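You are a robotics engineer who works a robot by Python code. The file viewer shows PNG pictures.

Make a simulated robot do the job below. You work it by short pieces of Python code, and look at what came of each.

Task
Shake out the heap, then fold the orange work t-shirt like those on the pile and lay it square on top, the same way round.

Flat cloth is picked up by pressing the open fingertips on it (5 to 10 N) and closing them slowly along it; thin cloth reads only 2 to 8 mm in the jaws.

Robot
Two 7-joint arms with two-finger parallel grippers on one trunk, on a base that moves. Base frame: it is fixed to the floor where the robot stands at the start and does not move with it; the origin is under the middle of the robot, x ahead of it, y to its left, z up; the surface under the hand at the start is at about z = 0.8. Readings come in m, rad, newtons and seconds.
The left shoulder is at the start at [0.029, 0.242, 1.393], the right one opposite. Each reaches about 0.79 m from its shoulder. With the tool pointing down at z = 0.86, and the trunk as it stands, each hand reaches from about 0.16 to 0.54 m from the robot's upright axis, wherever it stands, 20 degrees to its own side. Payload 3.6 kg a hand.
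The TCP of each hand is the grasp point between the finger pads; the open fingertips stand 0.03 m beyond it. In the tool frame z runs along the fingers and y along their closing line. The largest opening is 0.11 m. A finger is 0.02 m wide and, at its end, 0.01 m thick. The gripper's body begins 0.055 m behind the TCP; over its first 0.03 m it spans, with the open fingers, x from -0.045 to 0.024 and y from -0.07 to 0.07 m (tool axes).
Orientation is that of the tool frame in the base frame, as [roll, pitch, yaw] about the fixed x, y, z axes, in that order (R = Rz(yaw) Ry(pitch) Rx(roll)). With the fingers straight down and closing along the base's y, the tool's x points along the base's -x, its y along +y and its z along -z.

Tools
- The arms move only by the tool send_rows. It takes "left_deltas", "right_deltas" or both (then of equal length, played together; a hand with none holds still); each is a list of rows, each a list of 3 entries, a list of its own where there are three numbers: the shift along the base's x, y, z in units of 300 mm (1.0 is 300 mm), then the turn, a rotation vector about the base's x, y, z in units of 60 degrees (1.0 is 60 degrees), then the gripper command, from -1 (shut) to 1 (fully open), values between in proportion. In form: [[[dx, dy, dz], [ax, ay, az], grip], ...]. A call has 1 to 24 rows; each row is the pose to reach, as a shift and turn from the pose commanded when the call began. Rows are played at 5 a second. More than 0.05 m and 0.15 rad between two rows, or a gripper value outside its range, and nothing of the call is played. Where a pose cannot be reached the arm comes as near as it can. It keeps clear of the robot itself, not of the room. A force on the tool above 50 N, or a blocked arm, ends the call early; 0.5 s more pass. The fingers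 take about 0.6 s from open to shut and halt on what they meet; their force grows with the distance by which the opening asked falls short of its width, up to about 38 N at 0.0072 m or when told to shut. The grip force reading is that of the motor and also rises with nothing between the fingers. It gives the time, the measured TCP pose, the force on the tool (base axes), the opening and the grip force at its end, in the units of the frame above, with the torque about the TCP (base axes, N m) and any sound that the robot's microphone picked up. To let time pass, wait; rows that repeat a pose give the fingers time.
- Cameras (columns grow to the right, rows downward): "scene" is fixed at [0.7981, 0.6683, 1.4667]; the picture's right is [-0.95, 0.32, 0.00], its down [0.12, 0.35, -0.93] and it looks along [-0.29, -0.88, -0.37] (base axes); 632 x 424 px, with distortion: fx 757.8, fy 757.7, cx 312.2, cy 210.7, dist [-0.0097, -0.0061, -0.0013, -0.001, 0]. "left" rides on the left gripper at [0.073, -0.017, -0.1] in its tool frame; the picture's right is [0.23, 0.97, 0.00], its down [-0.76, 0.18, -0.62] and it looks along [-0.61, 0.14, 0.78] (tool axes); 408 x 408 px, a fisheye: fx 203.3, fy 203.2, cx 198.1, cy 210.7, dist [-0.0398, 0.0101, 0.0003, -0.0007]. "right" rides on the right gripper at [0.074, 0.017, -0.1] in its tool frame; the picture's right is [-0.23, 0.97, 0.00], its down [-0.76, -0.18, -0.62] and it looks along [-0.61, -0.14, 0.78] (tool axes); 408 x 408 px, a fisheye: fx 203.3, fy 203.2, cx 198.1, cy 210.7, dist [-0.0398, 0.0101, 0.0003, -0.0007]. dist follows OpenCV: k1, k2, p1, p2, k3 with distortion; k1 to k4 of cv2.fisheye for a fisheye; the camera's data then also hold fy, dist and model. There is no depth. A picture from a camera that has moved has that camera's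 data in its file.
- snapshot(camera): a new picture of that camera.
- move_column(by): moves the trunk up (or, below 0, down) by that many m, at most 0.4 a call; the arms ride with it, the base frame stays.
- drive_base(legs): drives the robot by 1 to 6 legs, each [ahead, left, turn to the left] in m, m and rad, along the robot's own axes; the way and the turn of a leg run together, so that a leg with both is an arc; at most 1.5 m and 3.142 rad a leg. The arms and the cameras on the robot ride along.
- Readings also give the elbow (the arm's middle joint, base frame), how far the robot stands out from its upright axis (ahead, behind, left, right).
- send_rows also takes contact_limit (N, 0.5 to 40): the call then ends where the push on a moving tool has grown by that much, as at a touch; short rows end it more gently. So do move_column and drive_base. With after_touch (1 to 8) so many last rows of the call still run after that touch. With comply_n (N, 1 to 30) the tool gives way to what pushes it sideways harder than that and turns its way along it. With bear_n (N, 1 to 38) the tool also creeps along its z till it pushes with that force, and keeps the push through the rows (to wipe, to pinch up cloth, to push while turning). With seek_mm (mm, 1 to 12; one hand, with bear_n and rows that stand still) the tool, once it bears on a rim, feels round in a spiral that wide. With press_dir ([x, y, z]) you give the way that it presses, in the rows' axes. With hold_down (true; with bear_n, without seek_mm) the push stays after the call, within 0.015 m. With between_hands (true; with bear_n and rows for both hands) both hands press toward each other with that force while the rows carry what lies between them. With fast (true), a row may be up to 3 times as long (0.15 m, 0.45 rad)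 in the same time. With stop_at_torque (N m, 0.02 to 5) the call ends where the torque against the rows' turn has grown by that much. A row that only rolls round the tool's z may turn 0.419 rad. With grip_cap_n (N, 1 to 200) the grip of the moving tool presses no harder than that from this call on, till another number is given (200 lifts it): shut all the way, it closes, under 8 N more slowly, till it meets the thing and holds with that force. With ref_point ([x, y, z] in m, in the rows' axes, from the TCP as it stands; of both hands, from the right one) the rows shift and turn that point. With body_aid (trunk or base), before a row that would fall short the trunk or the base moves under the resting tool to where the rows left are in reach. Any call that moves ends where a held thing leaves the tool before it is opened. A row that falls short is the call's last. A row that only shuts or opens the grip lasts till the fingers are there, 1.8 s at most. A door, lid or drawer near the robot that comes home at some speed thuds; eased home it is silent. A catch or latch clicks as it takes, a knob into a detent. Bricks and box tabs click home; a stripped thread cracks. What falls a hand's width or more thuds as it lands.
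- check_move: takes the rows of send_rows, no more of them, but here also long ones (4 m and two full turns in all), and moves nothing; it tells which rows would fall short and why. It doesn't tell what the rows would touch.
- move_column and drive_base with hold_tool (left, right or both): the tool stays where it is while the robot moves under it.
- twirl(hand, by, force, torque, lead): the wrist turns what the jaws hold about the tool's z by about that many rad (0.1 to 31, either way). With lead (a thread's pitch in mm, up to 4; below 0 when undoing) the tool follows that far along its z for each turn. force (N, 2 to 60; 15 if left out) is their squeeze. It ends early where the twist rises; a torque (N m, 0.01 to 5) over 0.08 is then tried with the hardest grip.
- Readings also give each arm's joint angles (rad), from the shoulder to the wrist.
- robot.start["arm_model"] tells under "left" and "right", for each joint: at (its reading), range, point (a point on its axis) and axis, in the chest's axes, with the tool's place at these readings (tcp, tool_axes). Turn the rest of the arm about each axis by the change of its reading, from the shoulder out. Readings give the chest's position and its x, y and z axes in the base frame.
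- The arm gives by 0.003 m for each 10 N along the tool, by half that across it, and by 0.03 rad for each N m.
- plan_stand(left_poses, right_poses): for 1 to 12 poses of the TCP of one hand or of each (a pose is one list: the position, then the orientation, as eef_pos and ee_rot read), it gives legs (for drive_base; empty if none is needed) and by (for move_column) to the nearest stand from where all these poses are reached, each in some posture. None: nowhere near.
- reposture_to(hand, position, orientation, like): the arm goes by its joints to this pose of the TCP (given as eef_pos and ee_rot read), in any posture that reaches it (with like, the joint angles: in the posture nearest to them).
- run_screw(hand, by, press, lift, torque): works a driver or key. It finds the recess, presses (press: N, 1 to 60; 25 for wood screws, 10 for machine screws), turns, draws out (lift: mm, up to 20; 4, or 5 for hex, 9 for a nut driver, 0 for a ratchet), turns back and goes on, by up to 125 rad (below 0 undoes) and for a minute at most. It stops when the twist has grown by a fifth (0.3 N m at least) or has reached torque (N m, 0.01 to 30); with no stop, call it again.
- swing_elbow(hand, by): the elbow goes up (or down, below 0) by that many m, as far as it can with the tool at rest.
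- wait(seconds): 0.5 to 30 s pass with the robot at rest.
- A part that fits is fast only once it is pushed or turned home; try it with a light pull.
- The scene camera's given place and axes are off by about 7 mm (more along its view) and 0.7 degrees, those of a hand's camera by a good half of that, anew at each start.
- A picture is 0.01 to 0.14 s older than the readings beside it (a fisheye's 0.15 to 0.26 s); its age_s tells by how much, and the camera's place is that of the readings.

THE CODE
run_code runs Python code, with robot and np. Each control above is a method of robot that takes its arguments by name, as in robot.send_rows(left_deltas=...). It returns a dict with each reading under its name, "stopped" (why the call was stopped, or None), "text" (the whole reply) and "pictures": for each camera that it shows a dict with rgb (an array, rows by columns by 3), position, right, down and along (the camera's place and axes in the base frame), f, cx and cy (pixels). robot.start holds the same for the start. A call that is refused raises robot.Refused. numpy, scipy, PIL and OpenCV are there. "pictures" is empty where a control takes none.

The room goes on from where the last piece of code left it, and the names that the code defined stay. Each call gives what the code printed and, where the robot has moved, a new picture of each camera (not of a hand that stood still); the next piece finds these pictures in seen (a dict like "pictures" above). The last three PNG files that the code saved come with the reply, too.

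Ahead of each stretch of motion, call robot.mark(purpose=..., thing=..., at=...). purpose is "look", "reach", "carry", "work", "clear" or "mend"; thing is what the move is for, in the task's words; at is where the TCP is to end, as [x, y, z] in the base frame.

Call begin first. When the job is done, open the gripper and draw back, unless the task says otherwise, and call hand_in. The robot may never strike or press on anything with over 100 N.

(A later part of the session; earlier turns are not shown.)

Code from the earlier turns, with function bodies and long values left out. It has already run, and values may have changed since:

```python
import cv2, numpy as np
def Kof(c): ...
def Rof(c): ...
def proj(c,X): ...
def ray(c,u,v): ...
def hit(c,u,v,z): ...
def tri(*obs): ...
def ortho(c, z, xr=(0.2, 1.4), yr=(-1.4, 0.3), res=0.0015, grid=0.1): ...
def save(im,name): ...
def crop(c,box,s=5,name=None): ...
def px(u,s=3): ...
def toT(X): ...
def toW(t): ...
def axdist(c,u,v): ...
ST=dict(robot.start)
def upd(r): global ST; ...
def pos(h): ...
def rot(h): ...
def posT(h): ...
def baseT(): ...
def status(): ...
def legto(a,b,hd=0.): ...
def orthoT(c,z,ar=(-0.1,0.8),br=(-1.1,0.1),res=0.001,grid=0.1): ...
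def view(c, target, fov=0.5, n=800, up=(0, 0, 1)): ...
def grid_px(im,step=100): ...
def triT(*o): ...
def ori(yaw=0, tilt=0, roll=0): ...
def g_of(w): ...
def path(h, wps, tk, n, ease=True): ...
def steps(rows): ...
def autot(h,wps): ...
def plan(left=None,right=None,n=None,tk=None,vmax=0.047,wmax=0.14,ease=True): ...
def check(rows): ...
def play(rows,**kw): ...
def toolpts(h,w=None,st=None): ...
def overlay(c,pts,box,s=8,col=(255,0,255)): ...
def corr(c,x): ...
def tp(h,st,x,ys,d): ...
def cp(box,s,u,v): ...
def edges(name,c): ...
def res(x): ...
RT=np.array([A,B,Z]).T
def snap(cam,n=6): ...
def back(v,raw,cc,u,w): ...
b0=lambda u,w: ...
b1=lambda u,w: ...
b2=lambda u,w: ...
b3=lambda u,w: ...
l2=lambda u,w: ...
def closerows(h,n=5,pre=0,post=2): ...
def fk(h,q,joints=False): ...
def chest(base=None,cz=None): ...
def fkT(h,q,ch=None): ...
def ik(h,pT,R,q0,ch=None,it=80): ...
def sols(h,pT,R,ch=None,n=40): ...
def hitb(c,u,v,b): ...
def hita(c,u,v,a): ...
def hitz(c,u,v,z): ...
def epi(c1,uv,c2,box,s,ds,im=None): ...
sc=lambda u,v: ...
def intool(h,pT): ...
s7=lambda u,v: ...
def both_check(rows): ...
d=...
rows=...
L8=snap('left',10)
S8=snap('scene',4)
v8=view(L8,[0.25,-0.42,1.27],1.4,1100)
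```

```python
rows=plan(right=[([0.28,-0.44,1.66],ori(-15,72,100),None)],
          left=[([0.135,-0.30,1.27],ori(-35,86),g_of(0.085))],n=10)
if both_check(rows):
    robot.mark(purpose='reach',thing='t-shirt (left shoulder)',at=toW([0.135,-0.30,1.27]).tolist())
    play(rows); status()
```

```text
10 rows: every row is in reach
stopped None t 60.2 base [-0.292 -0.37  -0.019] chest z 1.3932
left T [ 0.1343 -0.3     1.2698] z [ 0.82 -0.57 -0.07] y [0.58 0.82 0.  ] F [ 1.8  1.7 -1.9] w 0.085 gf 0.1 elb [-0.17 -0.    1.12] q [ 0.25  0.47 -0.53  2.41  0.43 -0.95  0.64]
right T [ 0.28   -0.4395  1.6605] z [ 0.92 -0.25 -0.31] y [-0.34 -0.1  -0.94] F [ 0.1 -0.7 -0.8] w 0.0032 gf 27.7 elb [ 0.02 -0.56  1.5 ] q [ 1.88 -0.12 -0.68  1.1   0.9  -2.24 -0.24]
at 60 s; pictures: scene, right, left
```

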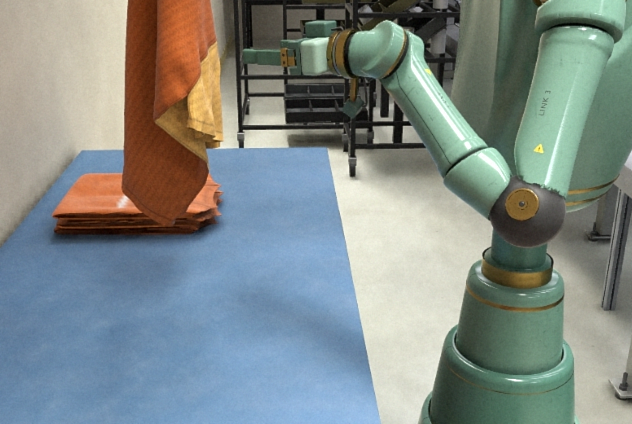

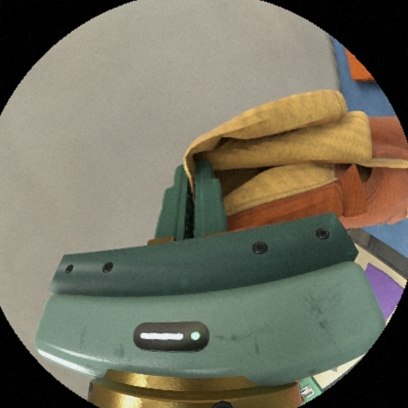

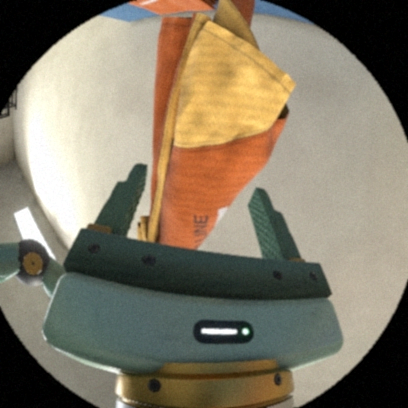

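```python
L9=snap('left',10); S9=snap('scene',4); R9=snap('right',6)
v9=view(L9,[0.25,-0.45,1.27],1.3,1000); save(grid_px(v9['rgb']),'a.png'); save(grid_px(crop(S9,(110,0,290,180),6)),'b.png')
w9=view(R9,[0.25,-0.45,1.27],0.9,900,up=(1,0,0)); save(grid_px(w9['rgb']),'c.png')
```

```text
at 63 s; pictures: a.png, b.png, c.png
```

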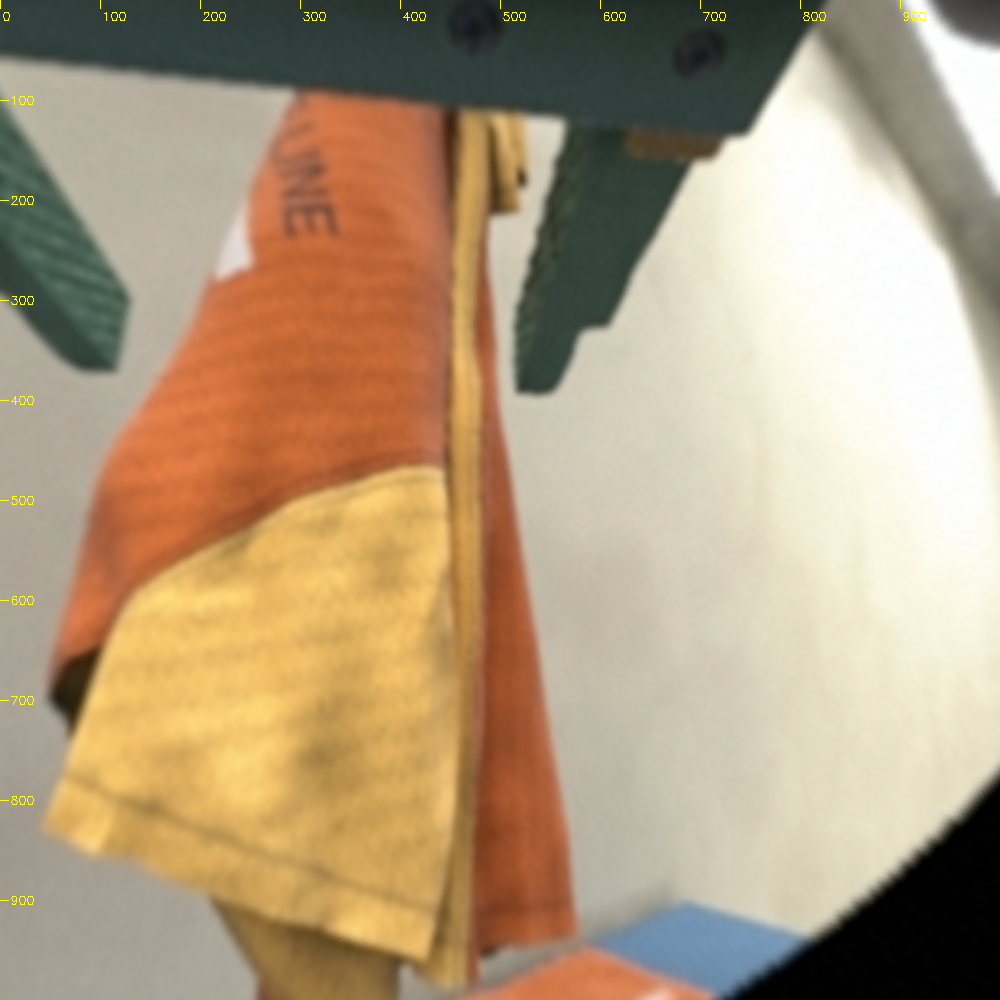

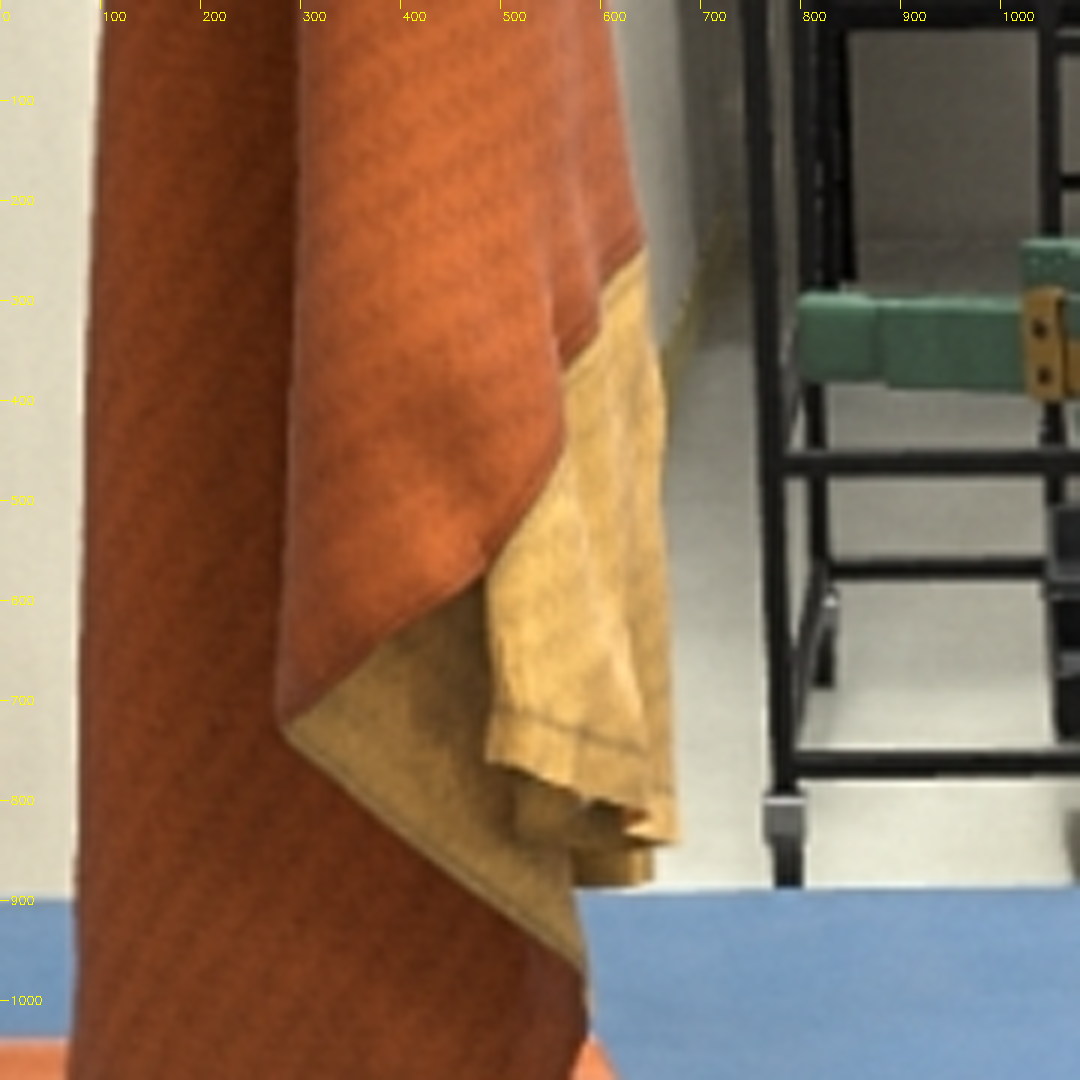

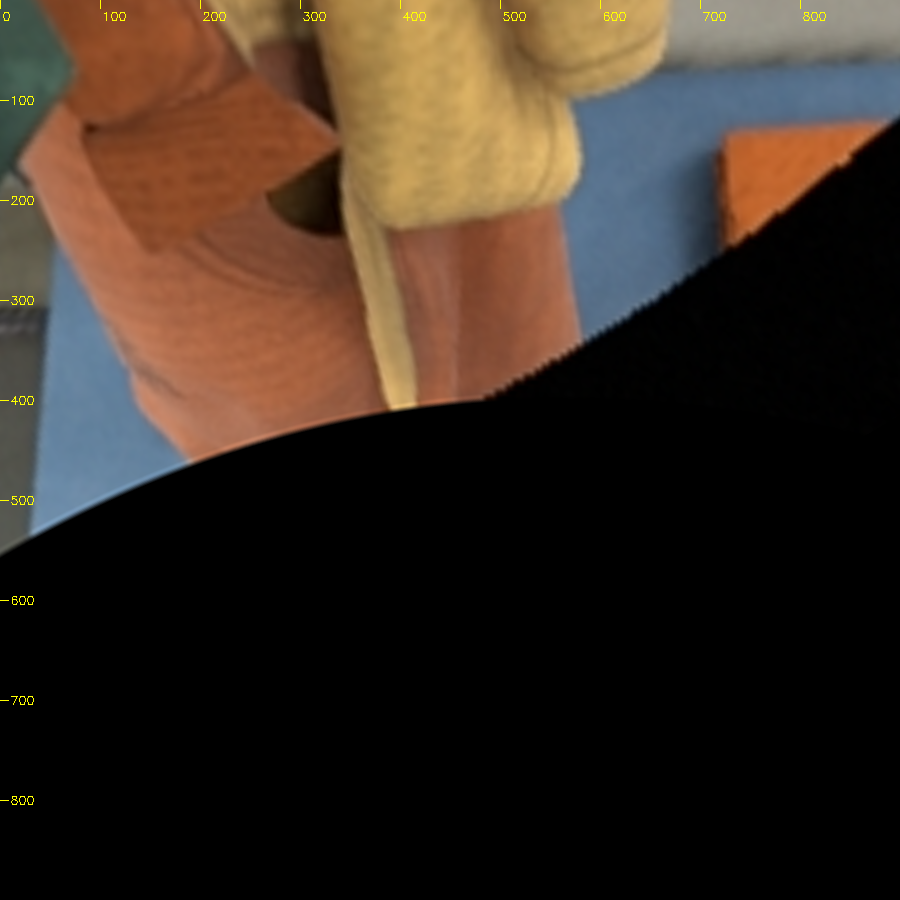

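```python
s9=lambda u,v:(S9,*cp((110,0),6,u,v))
print('cuff L',triT((v9,42,828),s9(487,758)))
print('cuff R',triT((v9,425,962),s9(678,842)))
print('seam a',triT((v9,128,598),s9(560,450)),triT((v9,100,650),s9(487,572)))
print('seam b',triT((v9,400,466),s9(645,245)))
print('armpit',triT((v9,50,690),s9(283,725)))
im=None
for uv in[(445,470),(400,466),(300,497),(200,548),(128,598),(425,962),(455,985),(575,940)]:
    im=epi(v9,uv,S9,(110,0,290,180),6,np.arange(0.16,0.36,0.02),im)
save(im,'a.png'); crop(L9,(130,0,310,250),5,'b.png')
print(toT(v9['position']))
```

```text
cuff L (array([ 0.275, -0.298,  1.154]), array([0.0002, 0.0001]))
cuff R (array([ 0.235, -0.404,  1.101]), array([0.0023, 0.0023]))
seam a (array([ 0.253, -0.308,  1.224]), array([0.0073, 0.0073])) (array([ 0.272, -0.305,  1.202]), array([0.0009, 0.0009]))
seam b (array([ 0.235, -0.387,  1.27 ]), array([0.0008, 0.0008]))
armpit (array([ 0.326, -0.299,  1.176]), array([0.0134, 0.0134]))
[ 0.03865201 -0.25549502  1.19898536]
at 63 s; pictures: a.png, b.png
```

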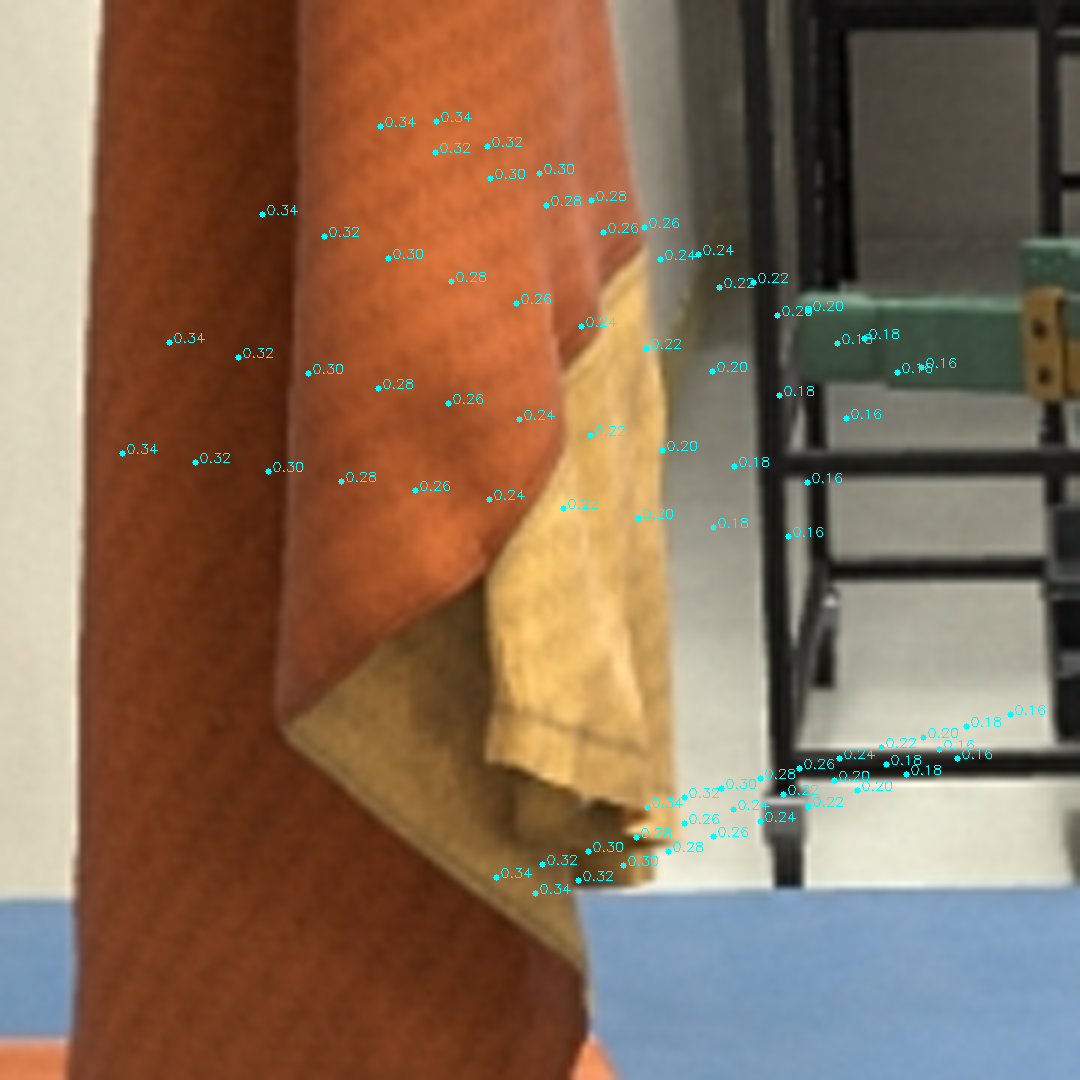

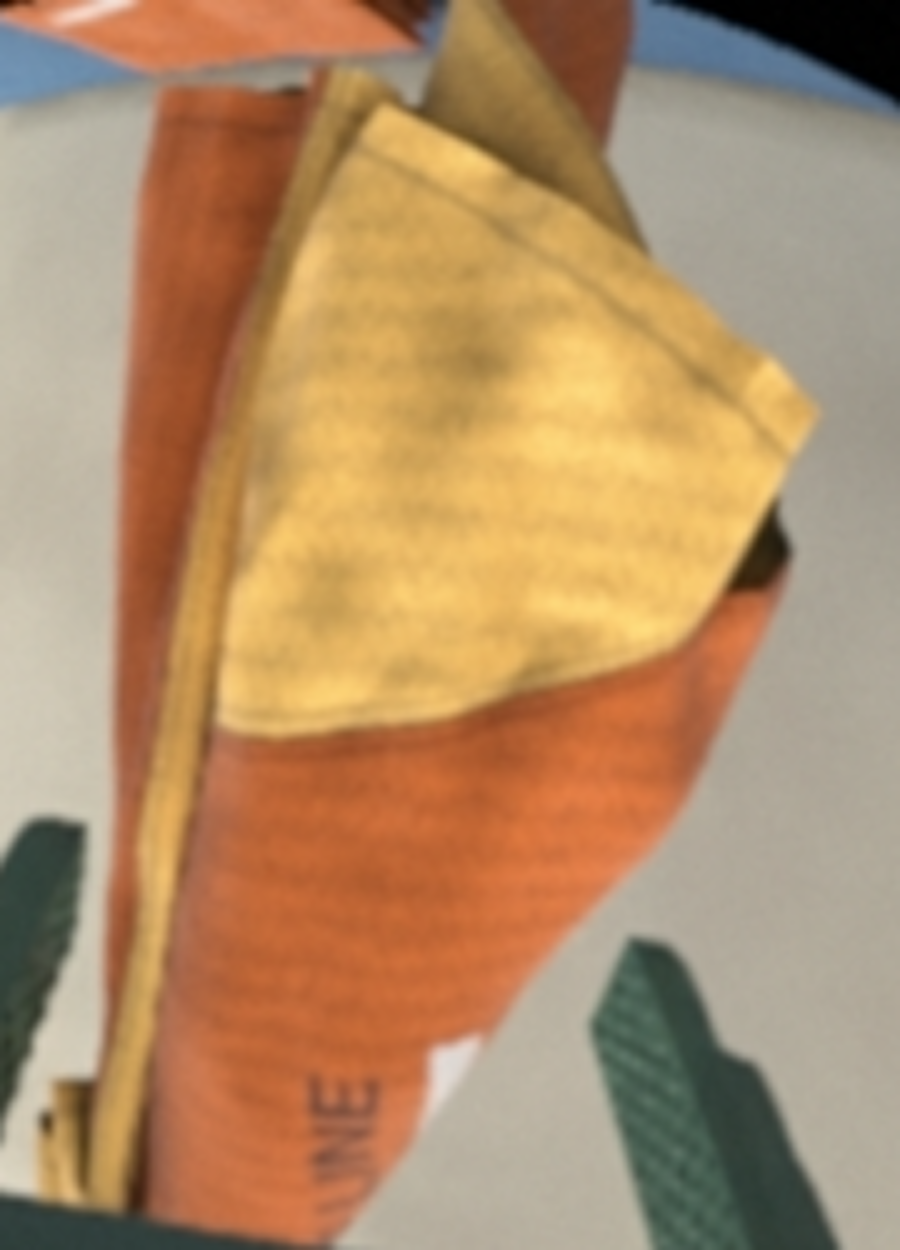

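```python
rows=plan(right=[([0.31,-0.44,1.66],ori(-5,68,195),None)],wmax=0.148)
if both_check(rows):
    robot.mark(purpose='work',thing='heap (shake out)',at=toW([0.31,-0.44,1.66]).tolist())
    play(rows)
    sh=[[0,0,.07],[0,0,-.06],[0,0,-.06],[0,0,.07],[0,0,-.06],[0,0,-.06],[0,0,.07],[0,0,-.06],[0,0,-.06],[0,0,0],[0,0,0]]
    rs={'right':[[(RT@np.array(s)/0.3).tolist(),[0,0,0],-1] for s in sh]}
    if both_check(rs): play(rs,fast=True)
    status()
```

```text
15 rows: every row is in reach
11 rows: every row is in reach
stopped None t 77.3 base [-0.292 -0.37  -0.019] chest z 1.393
left T [ 0.1345 -0.3003  1.2701] z [ 0.82 -0.57 -0.07] y [0.57 0.82 0.  ] F [ 2.   1.  -2.2] w 0.085 gf 0.1 elb [-0.17 -0.    1.12] q [ 0.25  0.47 -0.53  2.41  0.43 -0.95  0.64]
right T [ 0.3098 -0.4405  1.66  ] z [ 0.92 -0.08 -0.38] y [ 0.01 -0.97  0.24] F [ 0.4 -0.2 -0.9] w 0.0032 gf 27.5 elb [ 0.01 -0.6   1.53] q [ 2.    0.01 -0.92  0.98  1.18 -1.92 -2.04]
at 78 s; pictures: scene, right
```

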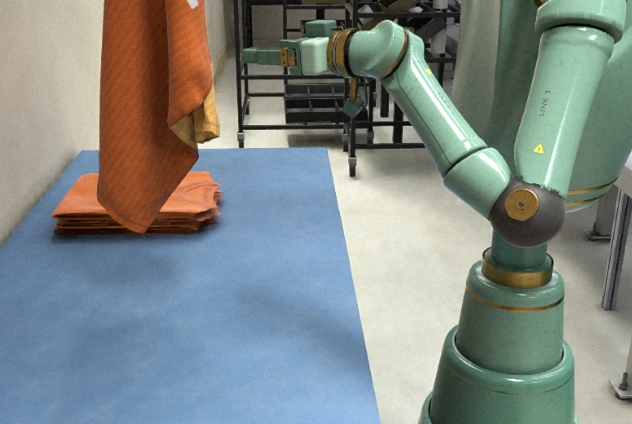

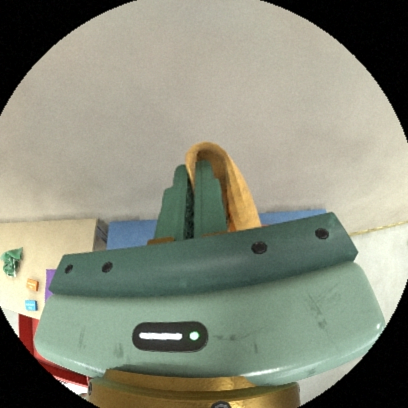

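```python
L9=snap('left',10); S9=snap('scene',4); R9=snap('right',4)
v9=view(L9,[0.27,-0.45,1.27],1.3,1000); save(grid_px(v9['rgb']),'a.png'); save(grid_px(crop(S9,(90,0,270,180),6)),'b.png')
```

```text
at 80 s; pictures: a.png, b.png
```

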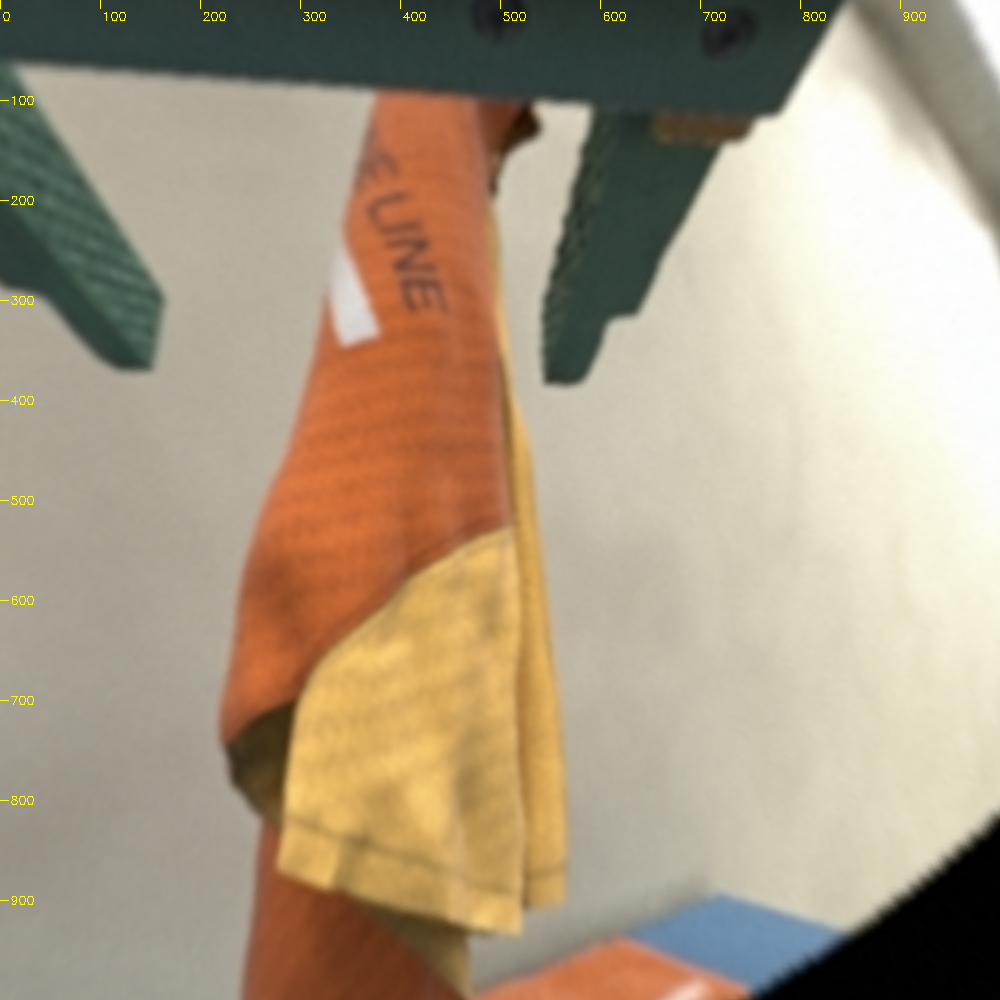

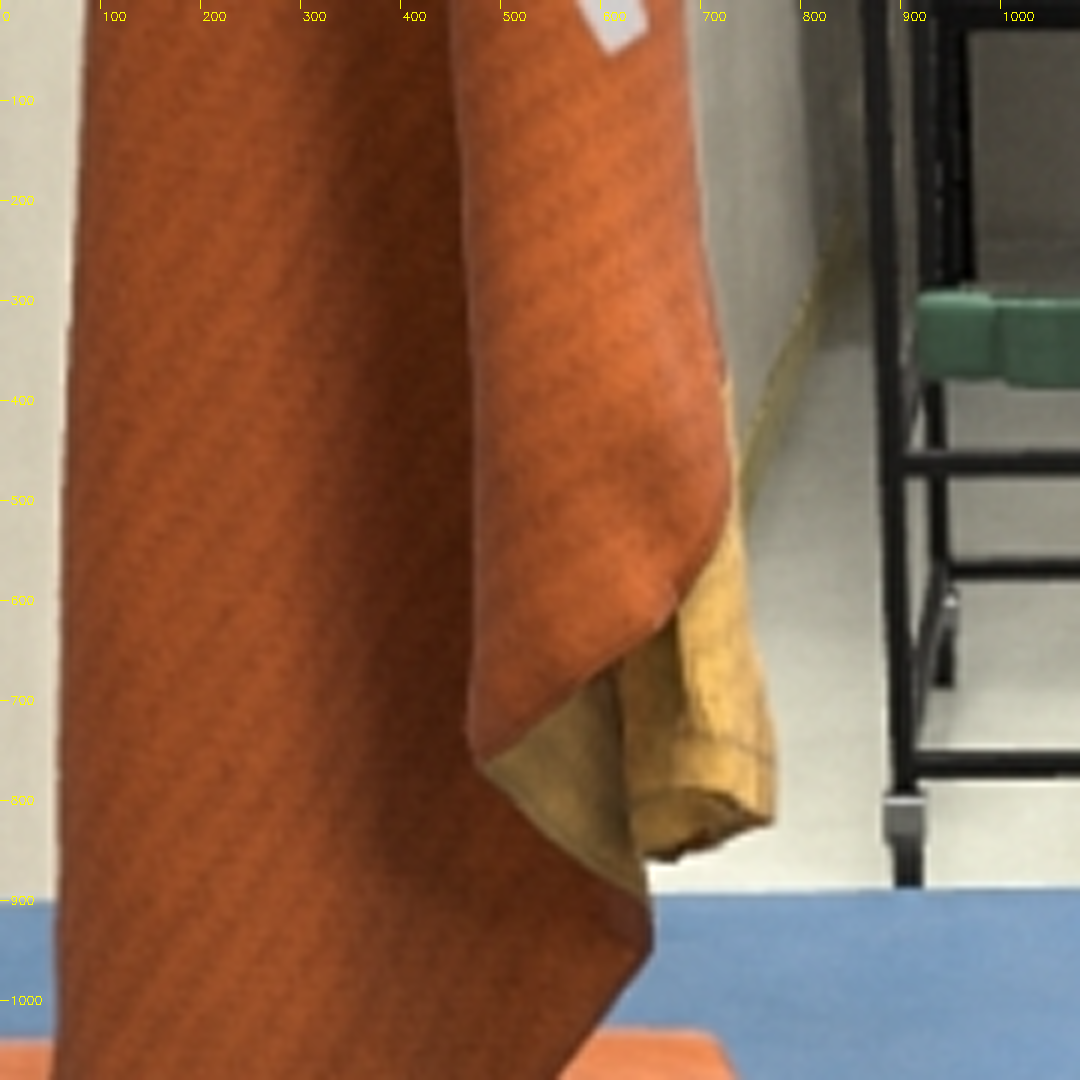

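```python
for p,o in[([0.28,-0.50,1.63],(-75,40,195)),([0.28,-0.50,1.60],(-80,50,195)),([0.26,-0.52,1.60],(-80,30,195)),([0.26,-0.55,1.60],(-80,65,195)),([0.28,-0.46,1.60],(-65,45,195))]:
    q,e=ik('right',p,ori(*o),ST['right_joint angles']); print(p,o,q.round(2),round(e,4))
    both_check(plan(right=[(p,ori(*o),None)]))
```

```text
[0.28, -0.5, 1.63] (-75, 40, 195) [ 2.34 -0.34 -1.05  0.06  1.22 -2.35 -1.3 ] 0.1231
12 rows: right hand would fall short: row 6, 7, 8, 9, 10, 11, 12 (row 6: the arm is stretched; short by 0.006 m and 0.122 rad; the last pose is in reach with the trunk moved by 0.2 m; with body_aid the robot looks for a place from which the rows are in reach)
[0.28, -0.5, 1.6] (-80, 50, 195) [ 2.25 -0.37 -1.2   0.06  1.23 -2.38 -1.23] 0.1057
13 rows: right hand would fall short: row 7, 8, 9, 10, 11, 12, 13 (row 7: the arm is stretched; short by 0.005 m and 0.087 rad; the last pose is in reach with the trunk moved by 0.2 m; with body_aid the robot looks for a place from which the rows are in reach)
[0.26, -0.52, 1.6] (-80, 30, 195) [ 2.31 -0.31 -0.74  0.06  1.31 -2.54 -1.02] 0.093
14 rows: right hand would fall short: row 7, 8, 9, 10, 11, 12, 13, 14 (row 7: the arm is stretched; short by 0.004 m and 0.052 rad; the last pose is in reach with the trunk moved by 0.15 m; with body_aid the robot looks for a place from which the rows are in reach)
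[0.26, -0.55, 1.6] (-80, 65, 195) [ 2.08 -0.27 -1.16  0.28  1.44 -2.83 -0.82] 0.0176
12 rows: right hand would fall short: row 10, 11, 12 (row 10: the arm is stretched; short by 0.009 m and 0.087 rad; the last pose is in reach with the trunk moved by 0.05 m; with body_aid the robot looks for a place from which the rows are in reach)
[0.28, -0.46, 1.6] (-65, 45, 195) [ 2.26 -0.37 -1.03  0.06  1.21 -2.33 -1.34] 0.087
11 rows: right hand would fall short: row 6, 7, 8, 9, 10, 11 (row 6: the arm is stretched; short by 0.003 m and 0.052 rad; the last pose is in reach with the trunk moved by 0.15 m; with body_aid the robot looks for a place from which the rows are in reach)
at 80 s; pictures: scene
```

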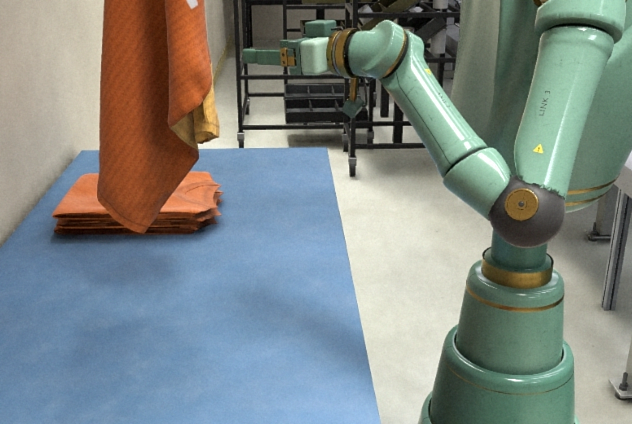

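```python
ch=chest(cz=1.59)
q,e=ik('right',[0.26,-0.46,1.62],ori(-72,45,195),ST['right_joint angles'],ch); print(q.round(2),e)
if e<1e-3:
    robot.mark(purpose='work',thing='t-shirt',at=toW([0.26,-0.46,1.62]).tolist())
    r=upd(robot.move_column(by=0.2,hold_tool='both')); status()
    rows=plan(right=[([0.26,-0.46,1.63],ori(-72,45,195),None)],left=[([0.105,-0.385,1.235],ori(-22,86),None)])
    if both_check(rows): play(rows); status()
```

```text
[ 1.99 -0.2  -1.74  0.68  2.51 -2.83 -0.27] 6.332526867476018e-05
stopped None t 83.3 base [-0.292 -0.37  -0.019] chest z 1.5926
left T [ 0.1348 -0.301   1.2695] z [ 0.82 -0.57 -0.07] y [0.58 0.82 0.  ] F [ 2.3  1.  -2.2] w 0.085 gf 0.1 elb [-0.26 -0.02  1.3 ] q [-0.04  0.4  -0.57  1.88  0.01 -0.13  0.37]
right T [ 0.3101 -0.4409  1.6595] z [ 0.92 -0.08 -0.38] y [ 0.01 -0.97  0.23] F [ 0.  -0.5 -1. ] w 0.0032 gf 27.7 elb [ 0.03 -0.66  1.6 ] q [ 1.55  0.22 -1.09  1.54  1.02 -1.92 -1.72]
12 rows: every row is in reach
stopped None t 87.4 base [-0.292 -0.37  -0.019] chest z 1.5934
left T [ 0.1042 -0.3845  1.236 ] z [ 0.93 -0.37 -0.07] y [0.37 0.93 0.  ] F [ 2.2  0.8 -1.8] w 0.085 gf 0.1 elb [-0.29 -0.13  1.28] q [-0.15  0.06 -0.67  1.72 -1.32 -0.36  1.46]
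right T [ 0.2597 -0.4595  1.6308] z [ 0.22 -0.68 -0.7 ] y [-0.86 -0.47  0.19] F [-0.5 -1.4 -1.2] w 0.0032 gf 27.4 elb [-0.   -0.51  1.7 ] q [ 1.97 -0.26 -1.78  0.53  2.43 -2.74 -0.44]
at 88 s; pictures: scene, right, left
```

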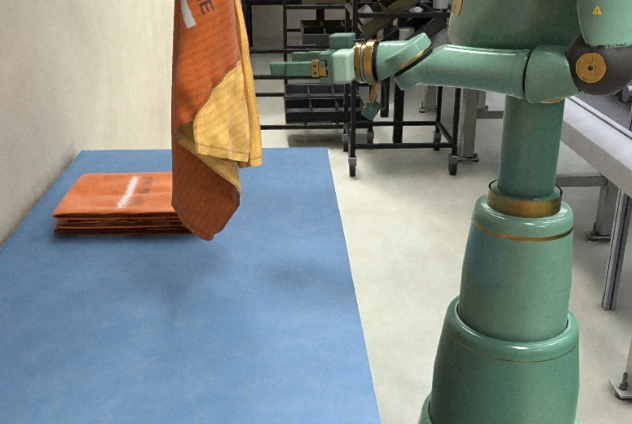

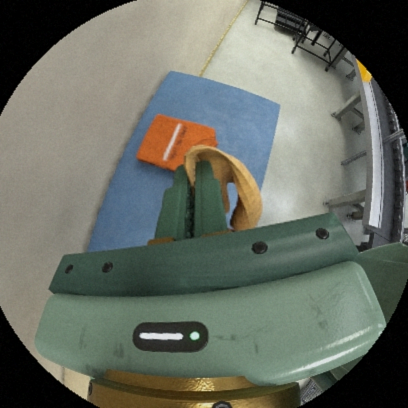

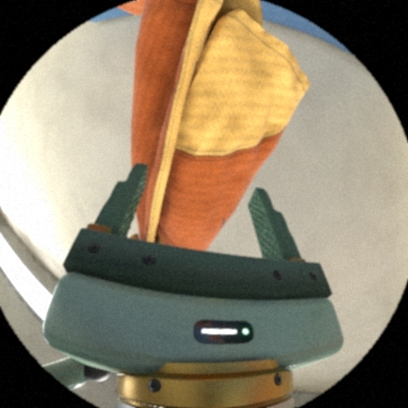

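```python
L9=snap('left',10); S9=snap('scene',4); R9=snap('right',6)
v9=view(L9,[0.22,-0.45,1.24],1.4,1000); save(grid_px(v9['rgb']),'a.png'); save(grid_px(crop(S9,(140,0,320,180),6)),'b.png')
crop(R9,(120,90,290,250),6,'c.png')
```

```text
at 92 s; pictures: a.png, b.png, c.png
```

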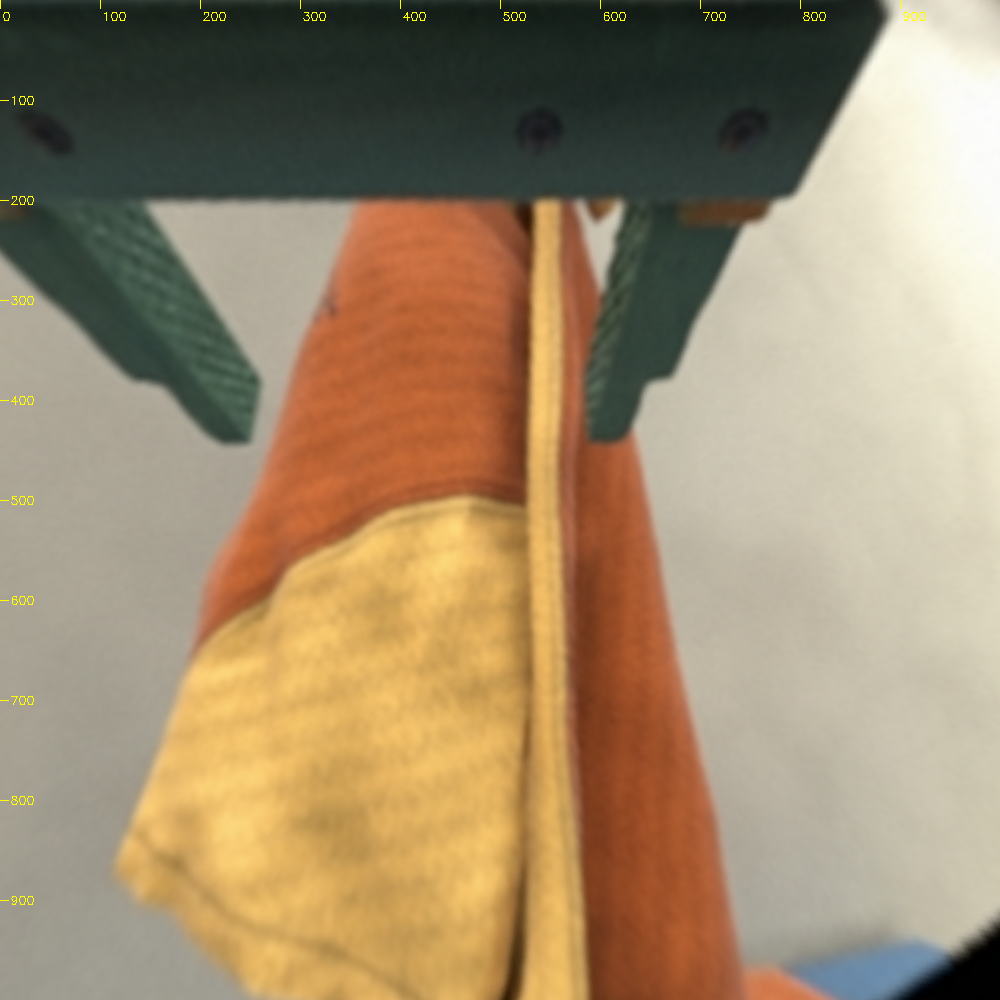

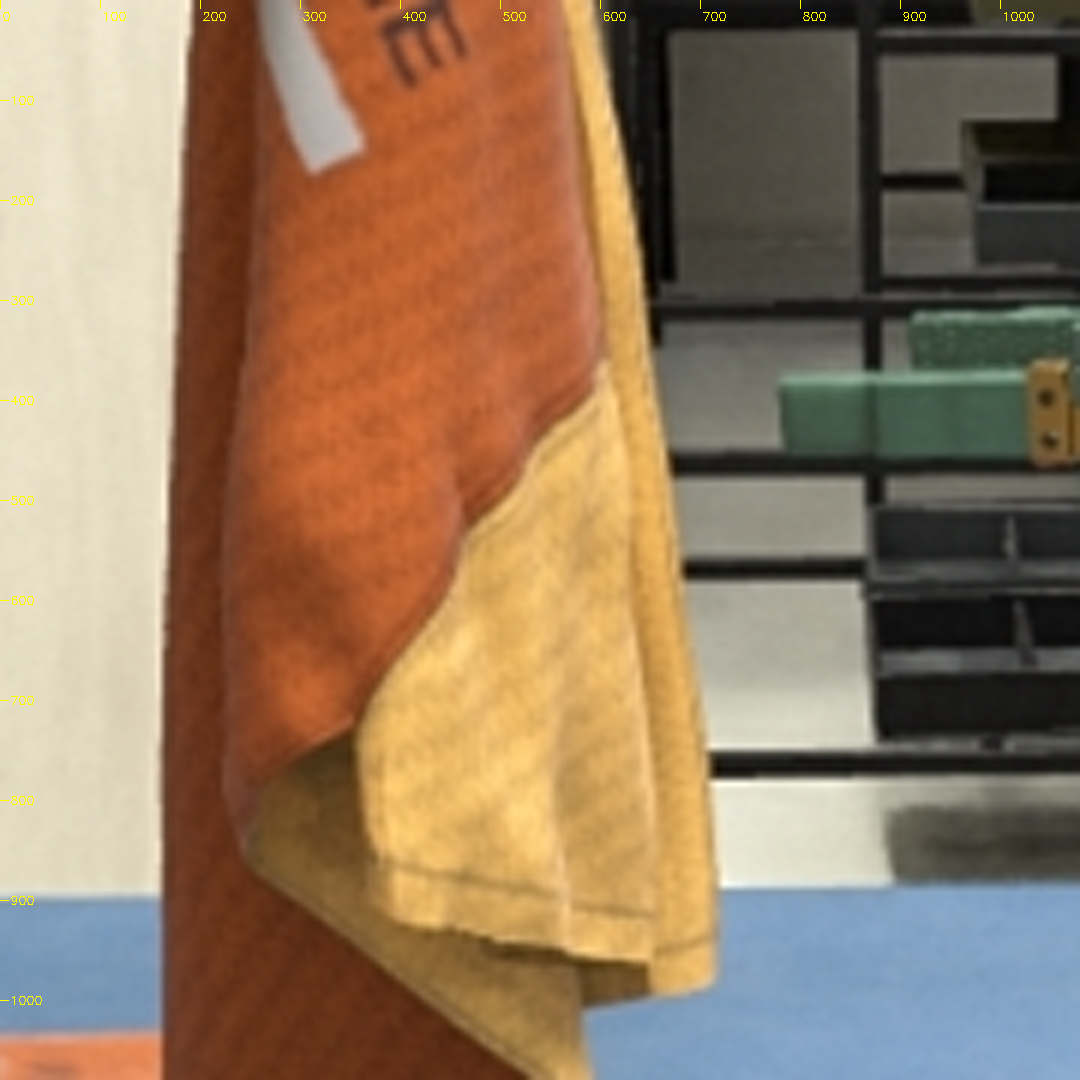

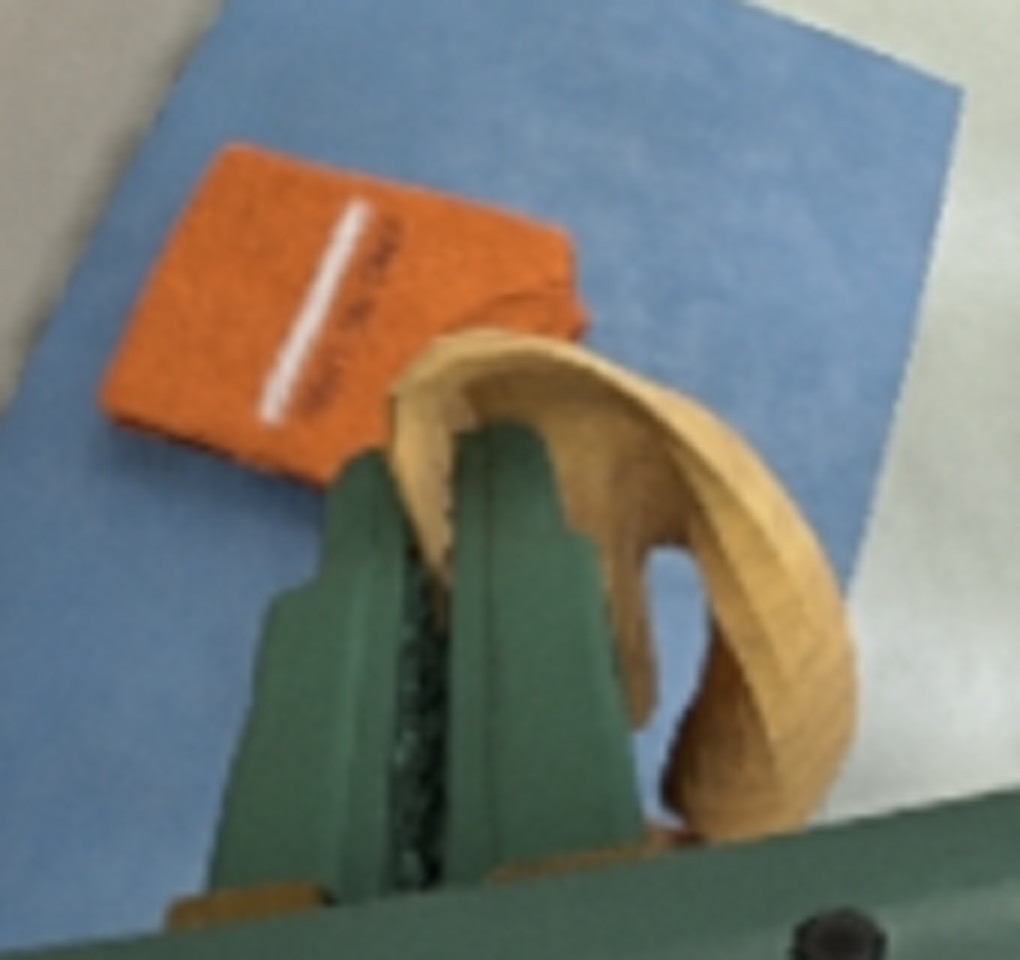

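```python
v9b=view(L9,[0.19,-0.44,1.13],0.9,900); save(grid_px(v9b['rgb']),'a.png')
im=None
for uv in[(545,400),(548,600),(555,800),(562,990)]:
    im=epi(v9,uv,S9,(140,0,320,180),6,np.arange(0.16,0.32,0.02),im)
save(grid_px(im),'b.png')
```

```text
at 92 s; pictures: a.png, b.png
```

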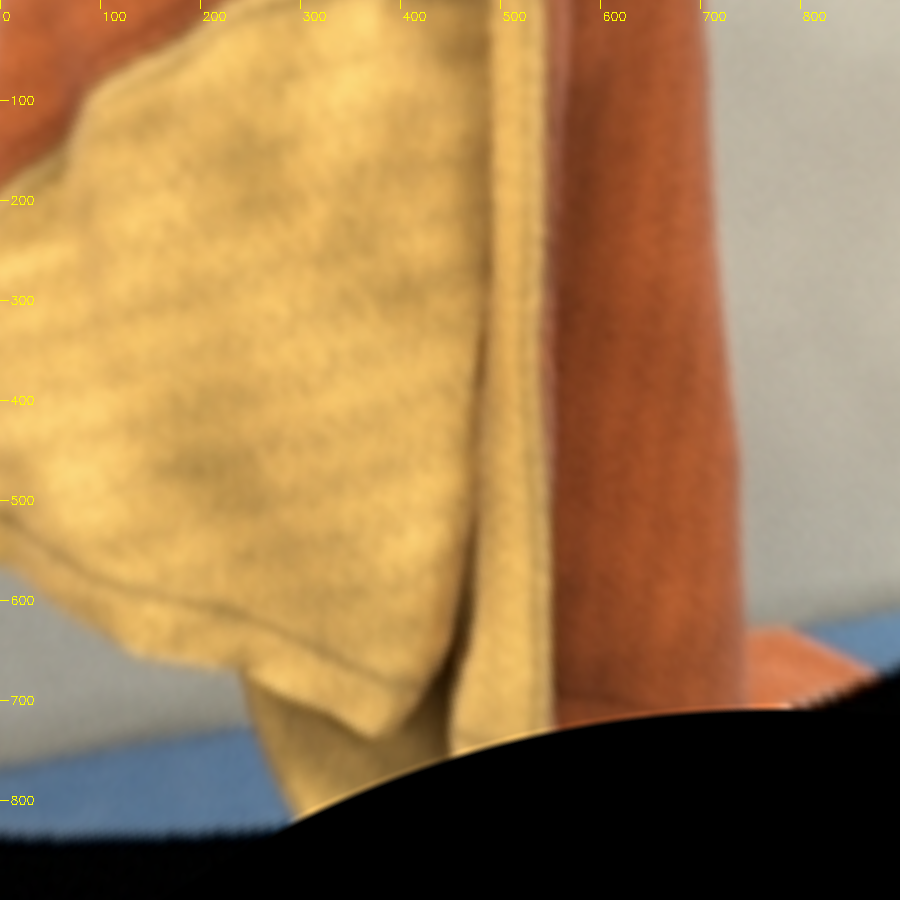

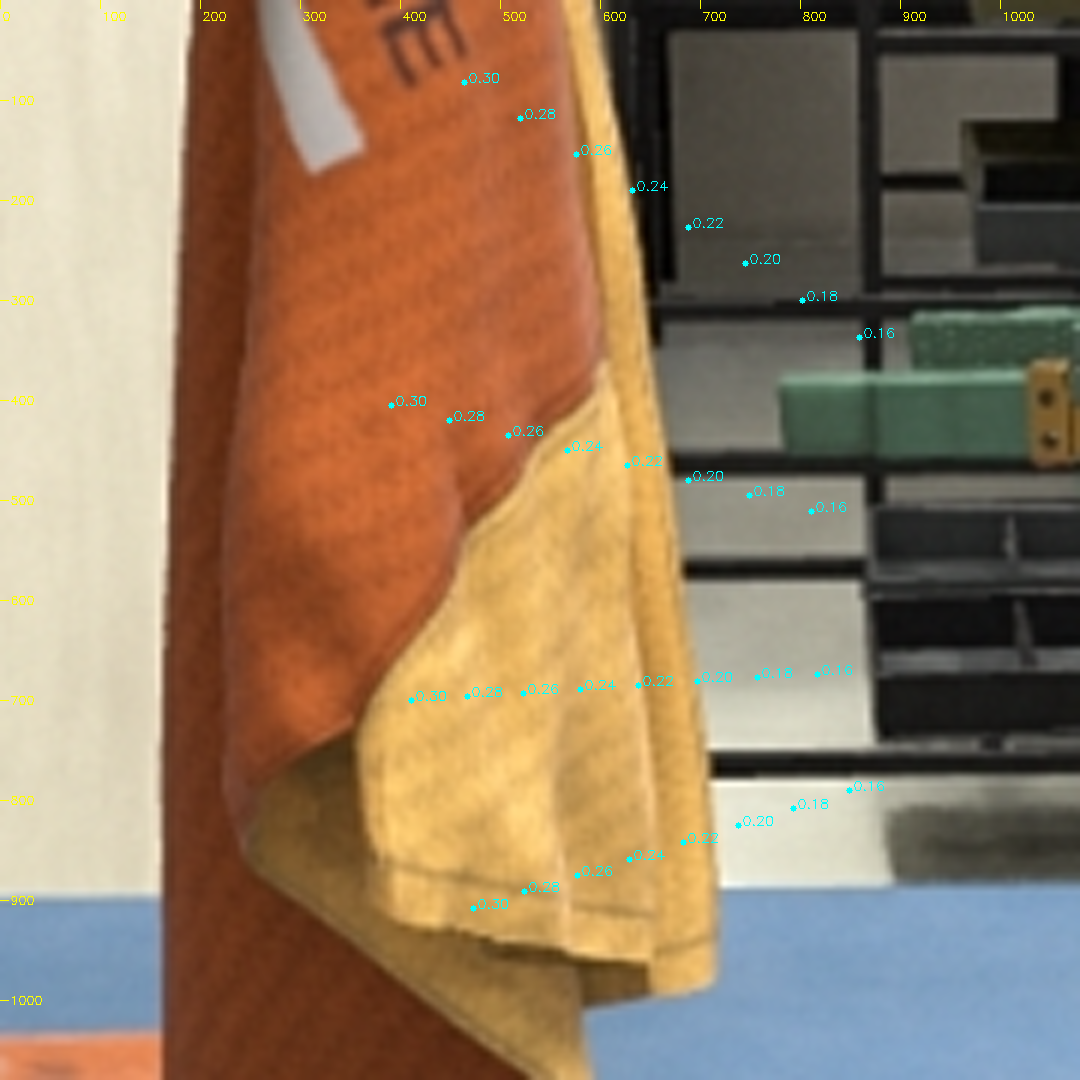

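```python
s9=lambda u,v:(S9,*cp((140,0),6,u,v))
print(toT(v9['position']+ray(v9,562,990)*0.208).round(3))
print('seam at stitch',triT((v9b,545,750),s9(718,935)),'left',triT((v9b,452,745),s9(712,938)))
print('cuff corner',triT((v9b,375,737),s9(650,965)))
Xh=hitb(S9,*cp((140,0),6,716,982),-0.44); print(Xh)
rows=plan(left=[([0.10,-0.425,1.075],ori(-8,92),g_of(0.045))])
if both_check(rows):
    robot.mark(purpose='reach',thing='t-shirt (hem corner)',at=toW([0.175,-0.44,1.075]).tolist())
    play(rows); status()
    L10=snap('left',8); S10=snap('scene',3)
    v10=view(L10,[0.18,-0.44,1.08],1.2,1000); save(grid_px(v10['rgb']),'a.png'); save(grid_px(crop(S10,(200,100,340,220),8)),'b.png')
```

```text
[ 0.174 -0.45   1.088]
seam at stitch (array([ 0.176, -0.458,  1.057]), array([0.0041, 0.0041])) left (array([ 0.177, -0.435,  1.063]), array([0.0036, 0.0036]))
cuff corner (array([ 0.195, -0.423,  1.059]), array([0.0036, 0.0036]))
[ 0.17467166 -0.44        1.04396516]
5 rows: left hand would fall short: row 4, 5 (row 4: the arm would meet the robot's body; short by 0.009 m and 0.017 rad; the last pose is in reach with the trunk moved by -0.1 m; with body_aid the robot looks for a place from which the rows are in reach)
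at 92 s; pictures: scene
```

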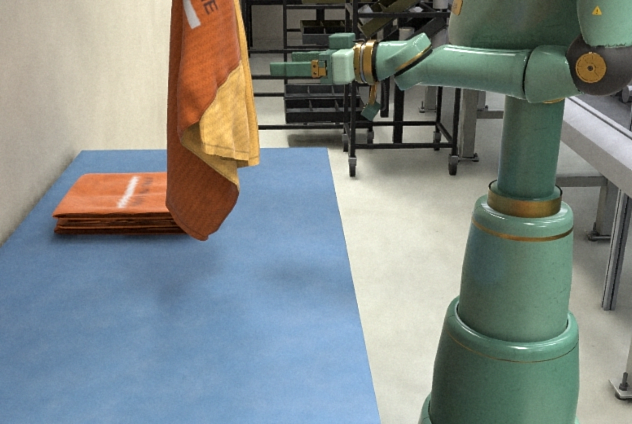

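```python
for o in[(-10,70),(-15,75),(-20,80),(-5,60)]:
    print(o); both_check(plan(left=[([0.11,-0.432,1.10],ori(*o),g_of(0.045)),([0.178,-0.448,1.078],None,None)]))
S10=snap('scene',2); S11=snap('scene',2); print(np.abs(S10['rgb'].astype(int)-S11['rgb'])[:240,160:270].mean())
```

```text
(-10, 70)
6 rows: left hand would fall short: row 6 (row 6: the arm would meet the robot's body; short by 0.021 m and 0.0 rad; the last pose is in reach with the trunk moved by -0.1 m; with body_aid the robot looks for a place from which the rows are in reach)
(-15, 75)
6 rows: left hand would fall short: row 6 (row 6: the arm would meet the robot's body; short by 0.021 m and 0.0 rad; the last pose is in reach with the trunk moved by -0.1 m; with body_aid the robot looks for a place from which the rows are in reach)
(-20, 80)
6 rows: left hand would fall short: row 6 (row 6: the arm would meet the robot's body; short by 0.032 m and 0.0 rad; the last pose is in reach with the trunk moved by -0.1 m; with body_aid the robot looks for a place from which the rows are in reach)
(-5, 60)
8 rows: left hand would fall short: row 8 (row 8: the arm would meet the robot's body; short by 0.009 m and 0.0 rad; the last pose is in reach with the trunk moved by -0.05 m; with body_aid the robot looks for a place from which the rows are in reach)
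1.7264646464646465
at 92 s; pictures: scene
```

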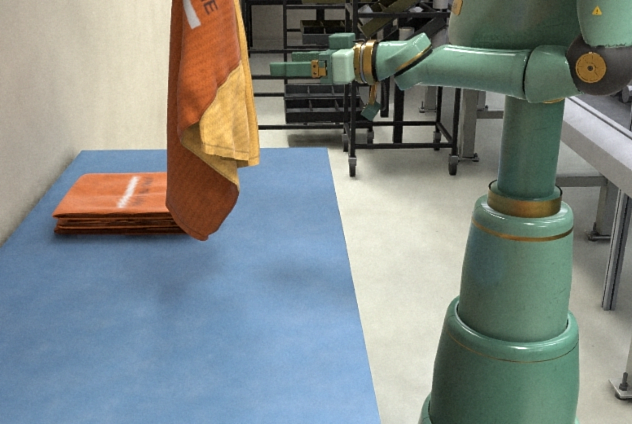

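```python
for p,o in[([0.245,-0.39,1.66],(-60,52,195)),([0.235,-0.39,1.65],(-65,50,195)),([0.25,-0.40,1.68],(-55,58,195))]:
    d=np.array(p)-posT('right'); t=np.array([0.178,-0.448,1.078])+d
    print(p,o,t.round(3)); both_check(plan(right=[(p,ori(*o),None)],left=[(t-[0.07,-0.01,-0.01],ori(-8,80),g_of(0.045)),(t+[0.01,-0.015,0],None,None)]))
```

```text
[0.245, -0.39, 1.66] (-60, 52, 195) [ 0.163 -0.379  1.107]
6 rows: every row is in reach
[0.235, -0.39, 1.65] (-65, 50, 195) [ 0.153 -0.379  1.097]
7 rows: right hand would fall short: row 6, 7 (row 6: joint 2, 6 at its end (1 is at the shoulder); short by 0.007 m and 0.017 rad; the last pose is in reach with the trunk moved by 0.05 m; with body_aid the robot looks for a place from which the rows are in reach)
[0.25, -0.4, 1.68] (-55, 58, 195) [ 0.168 -0.389  1.127]
5 rows: every row is in reach
at 92 s; pictures: scene
```

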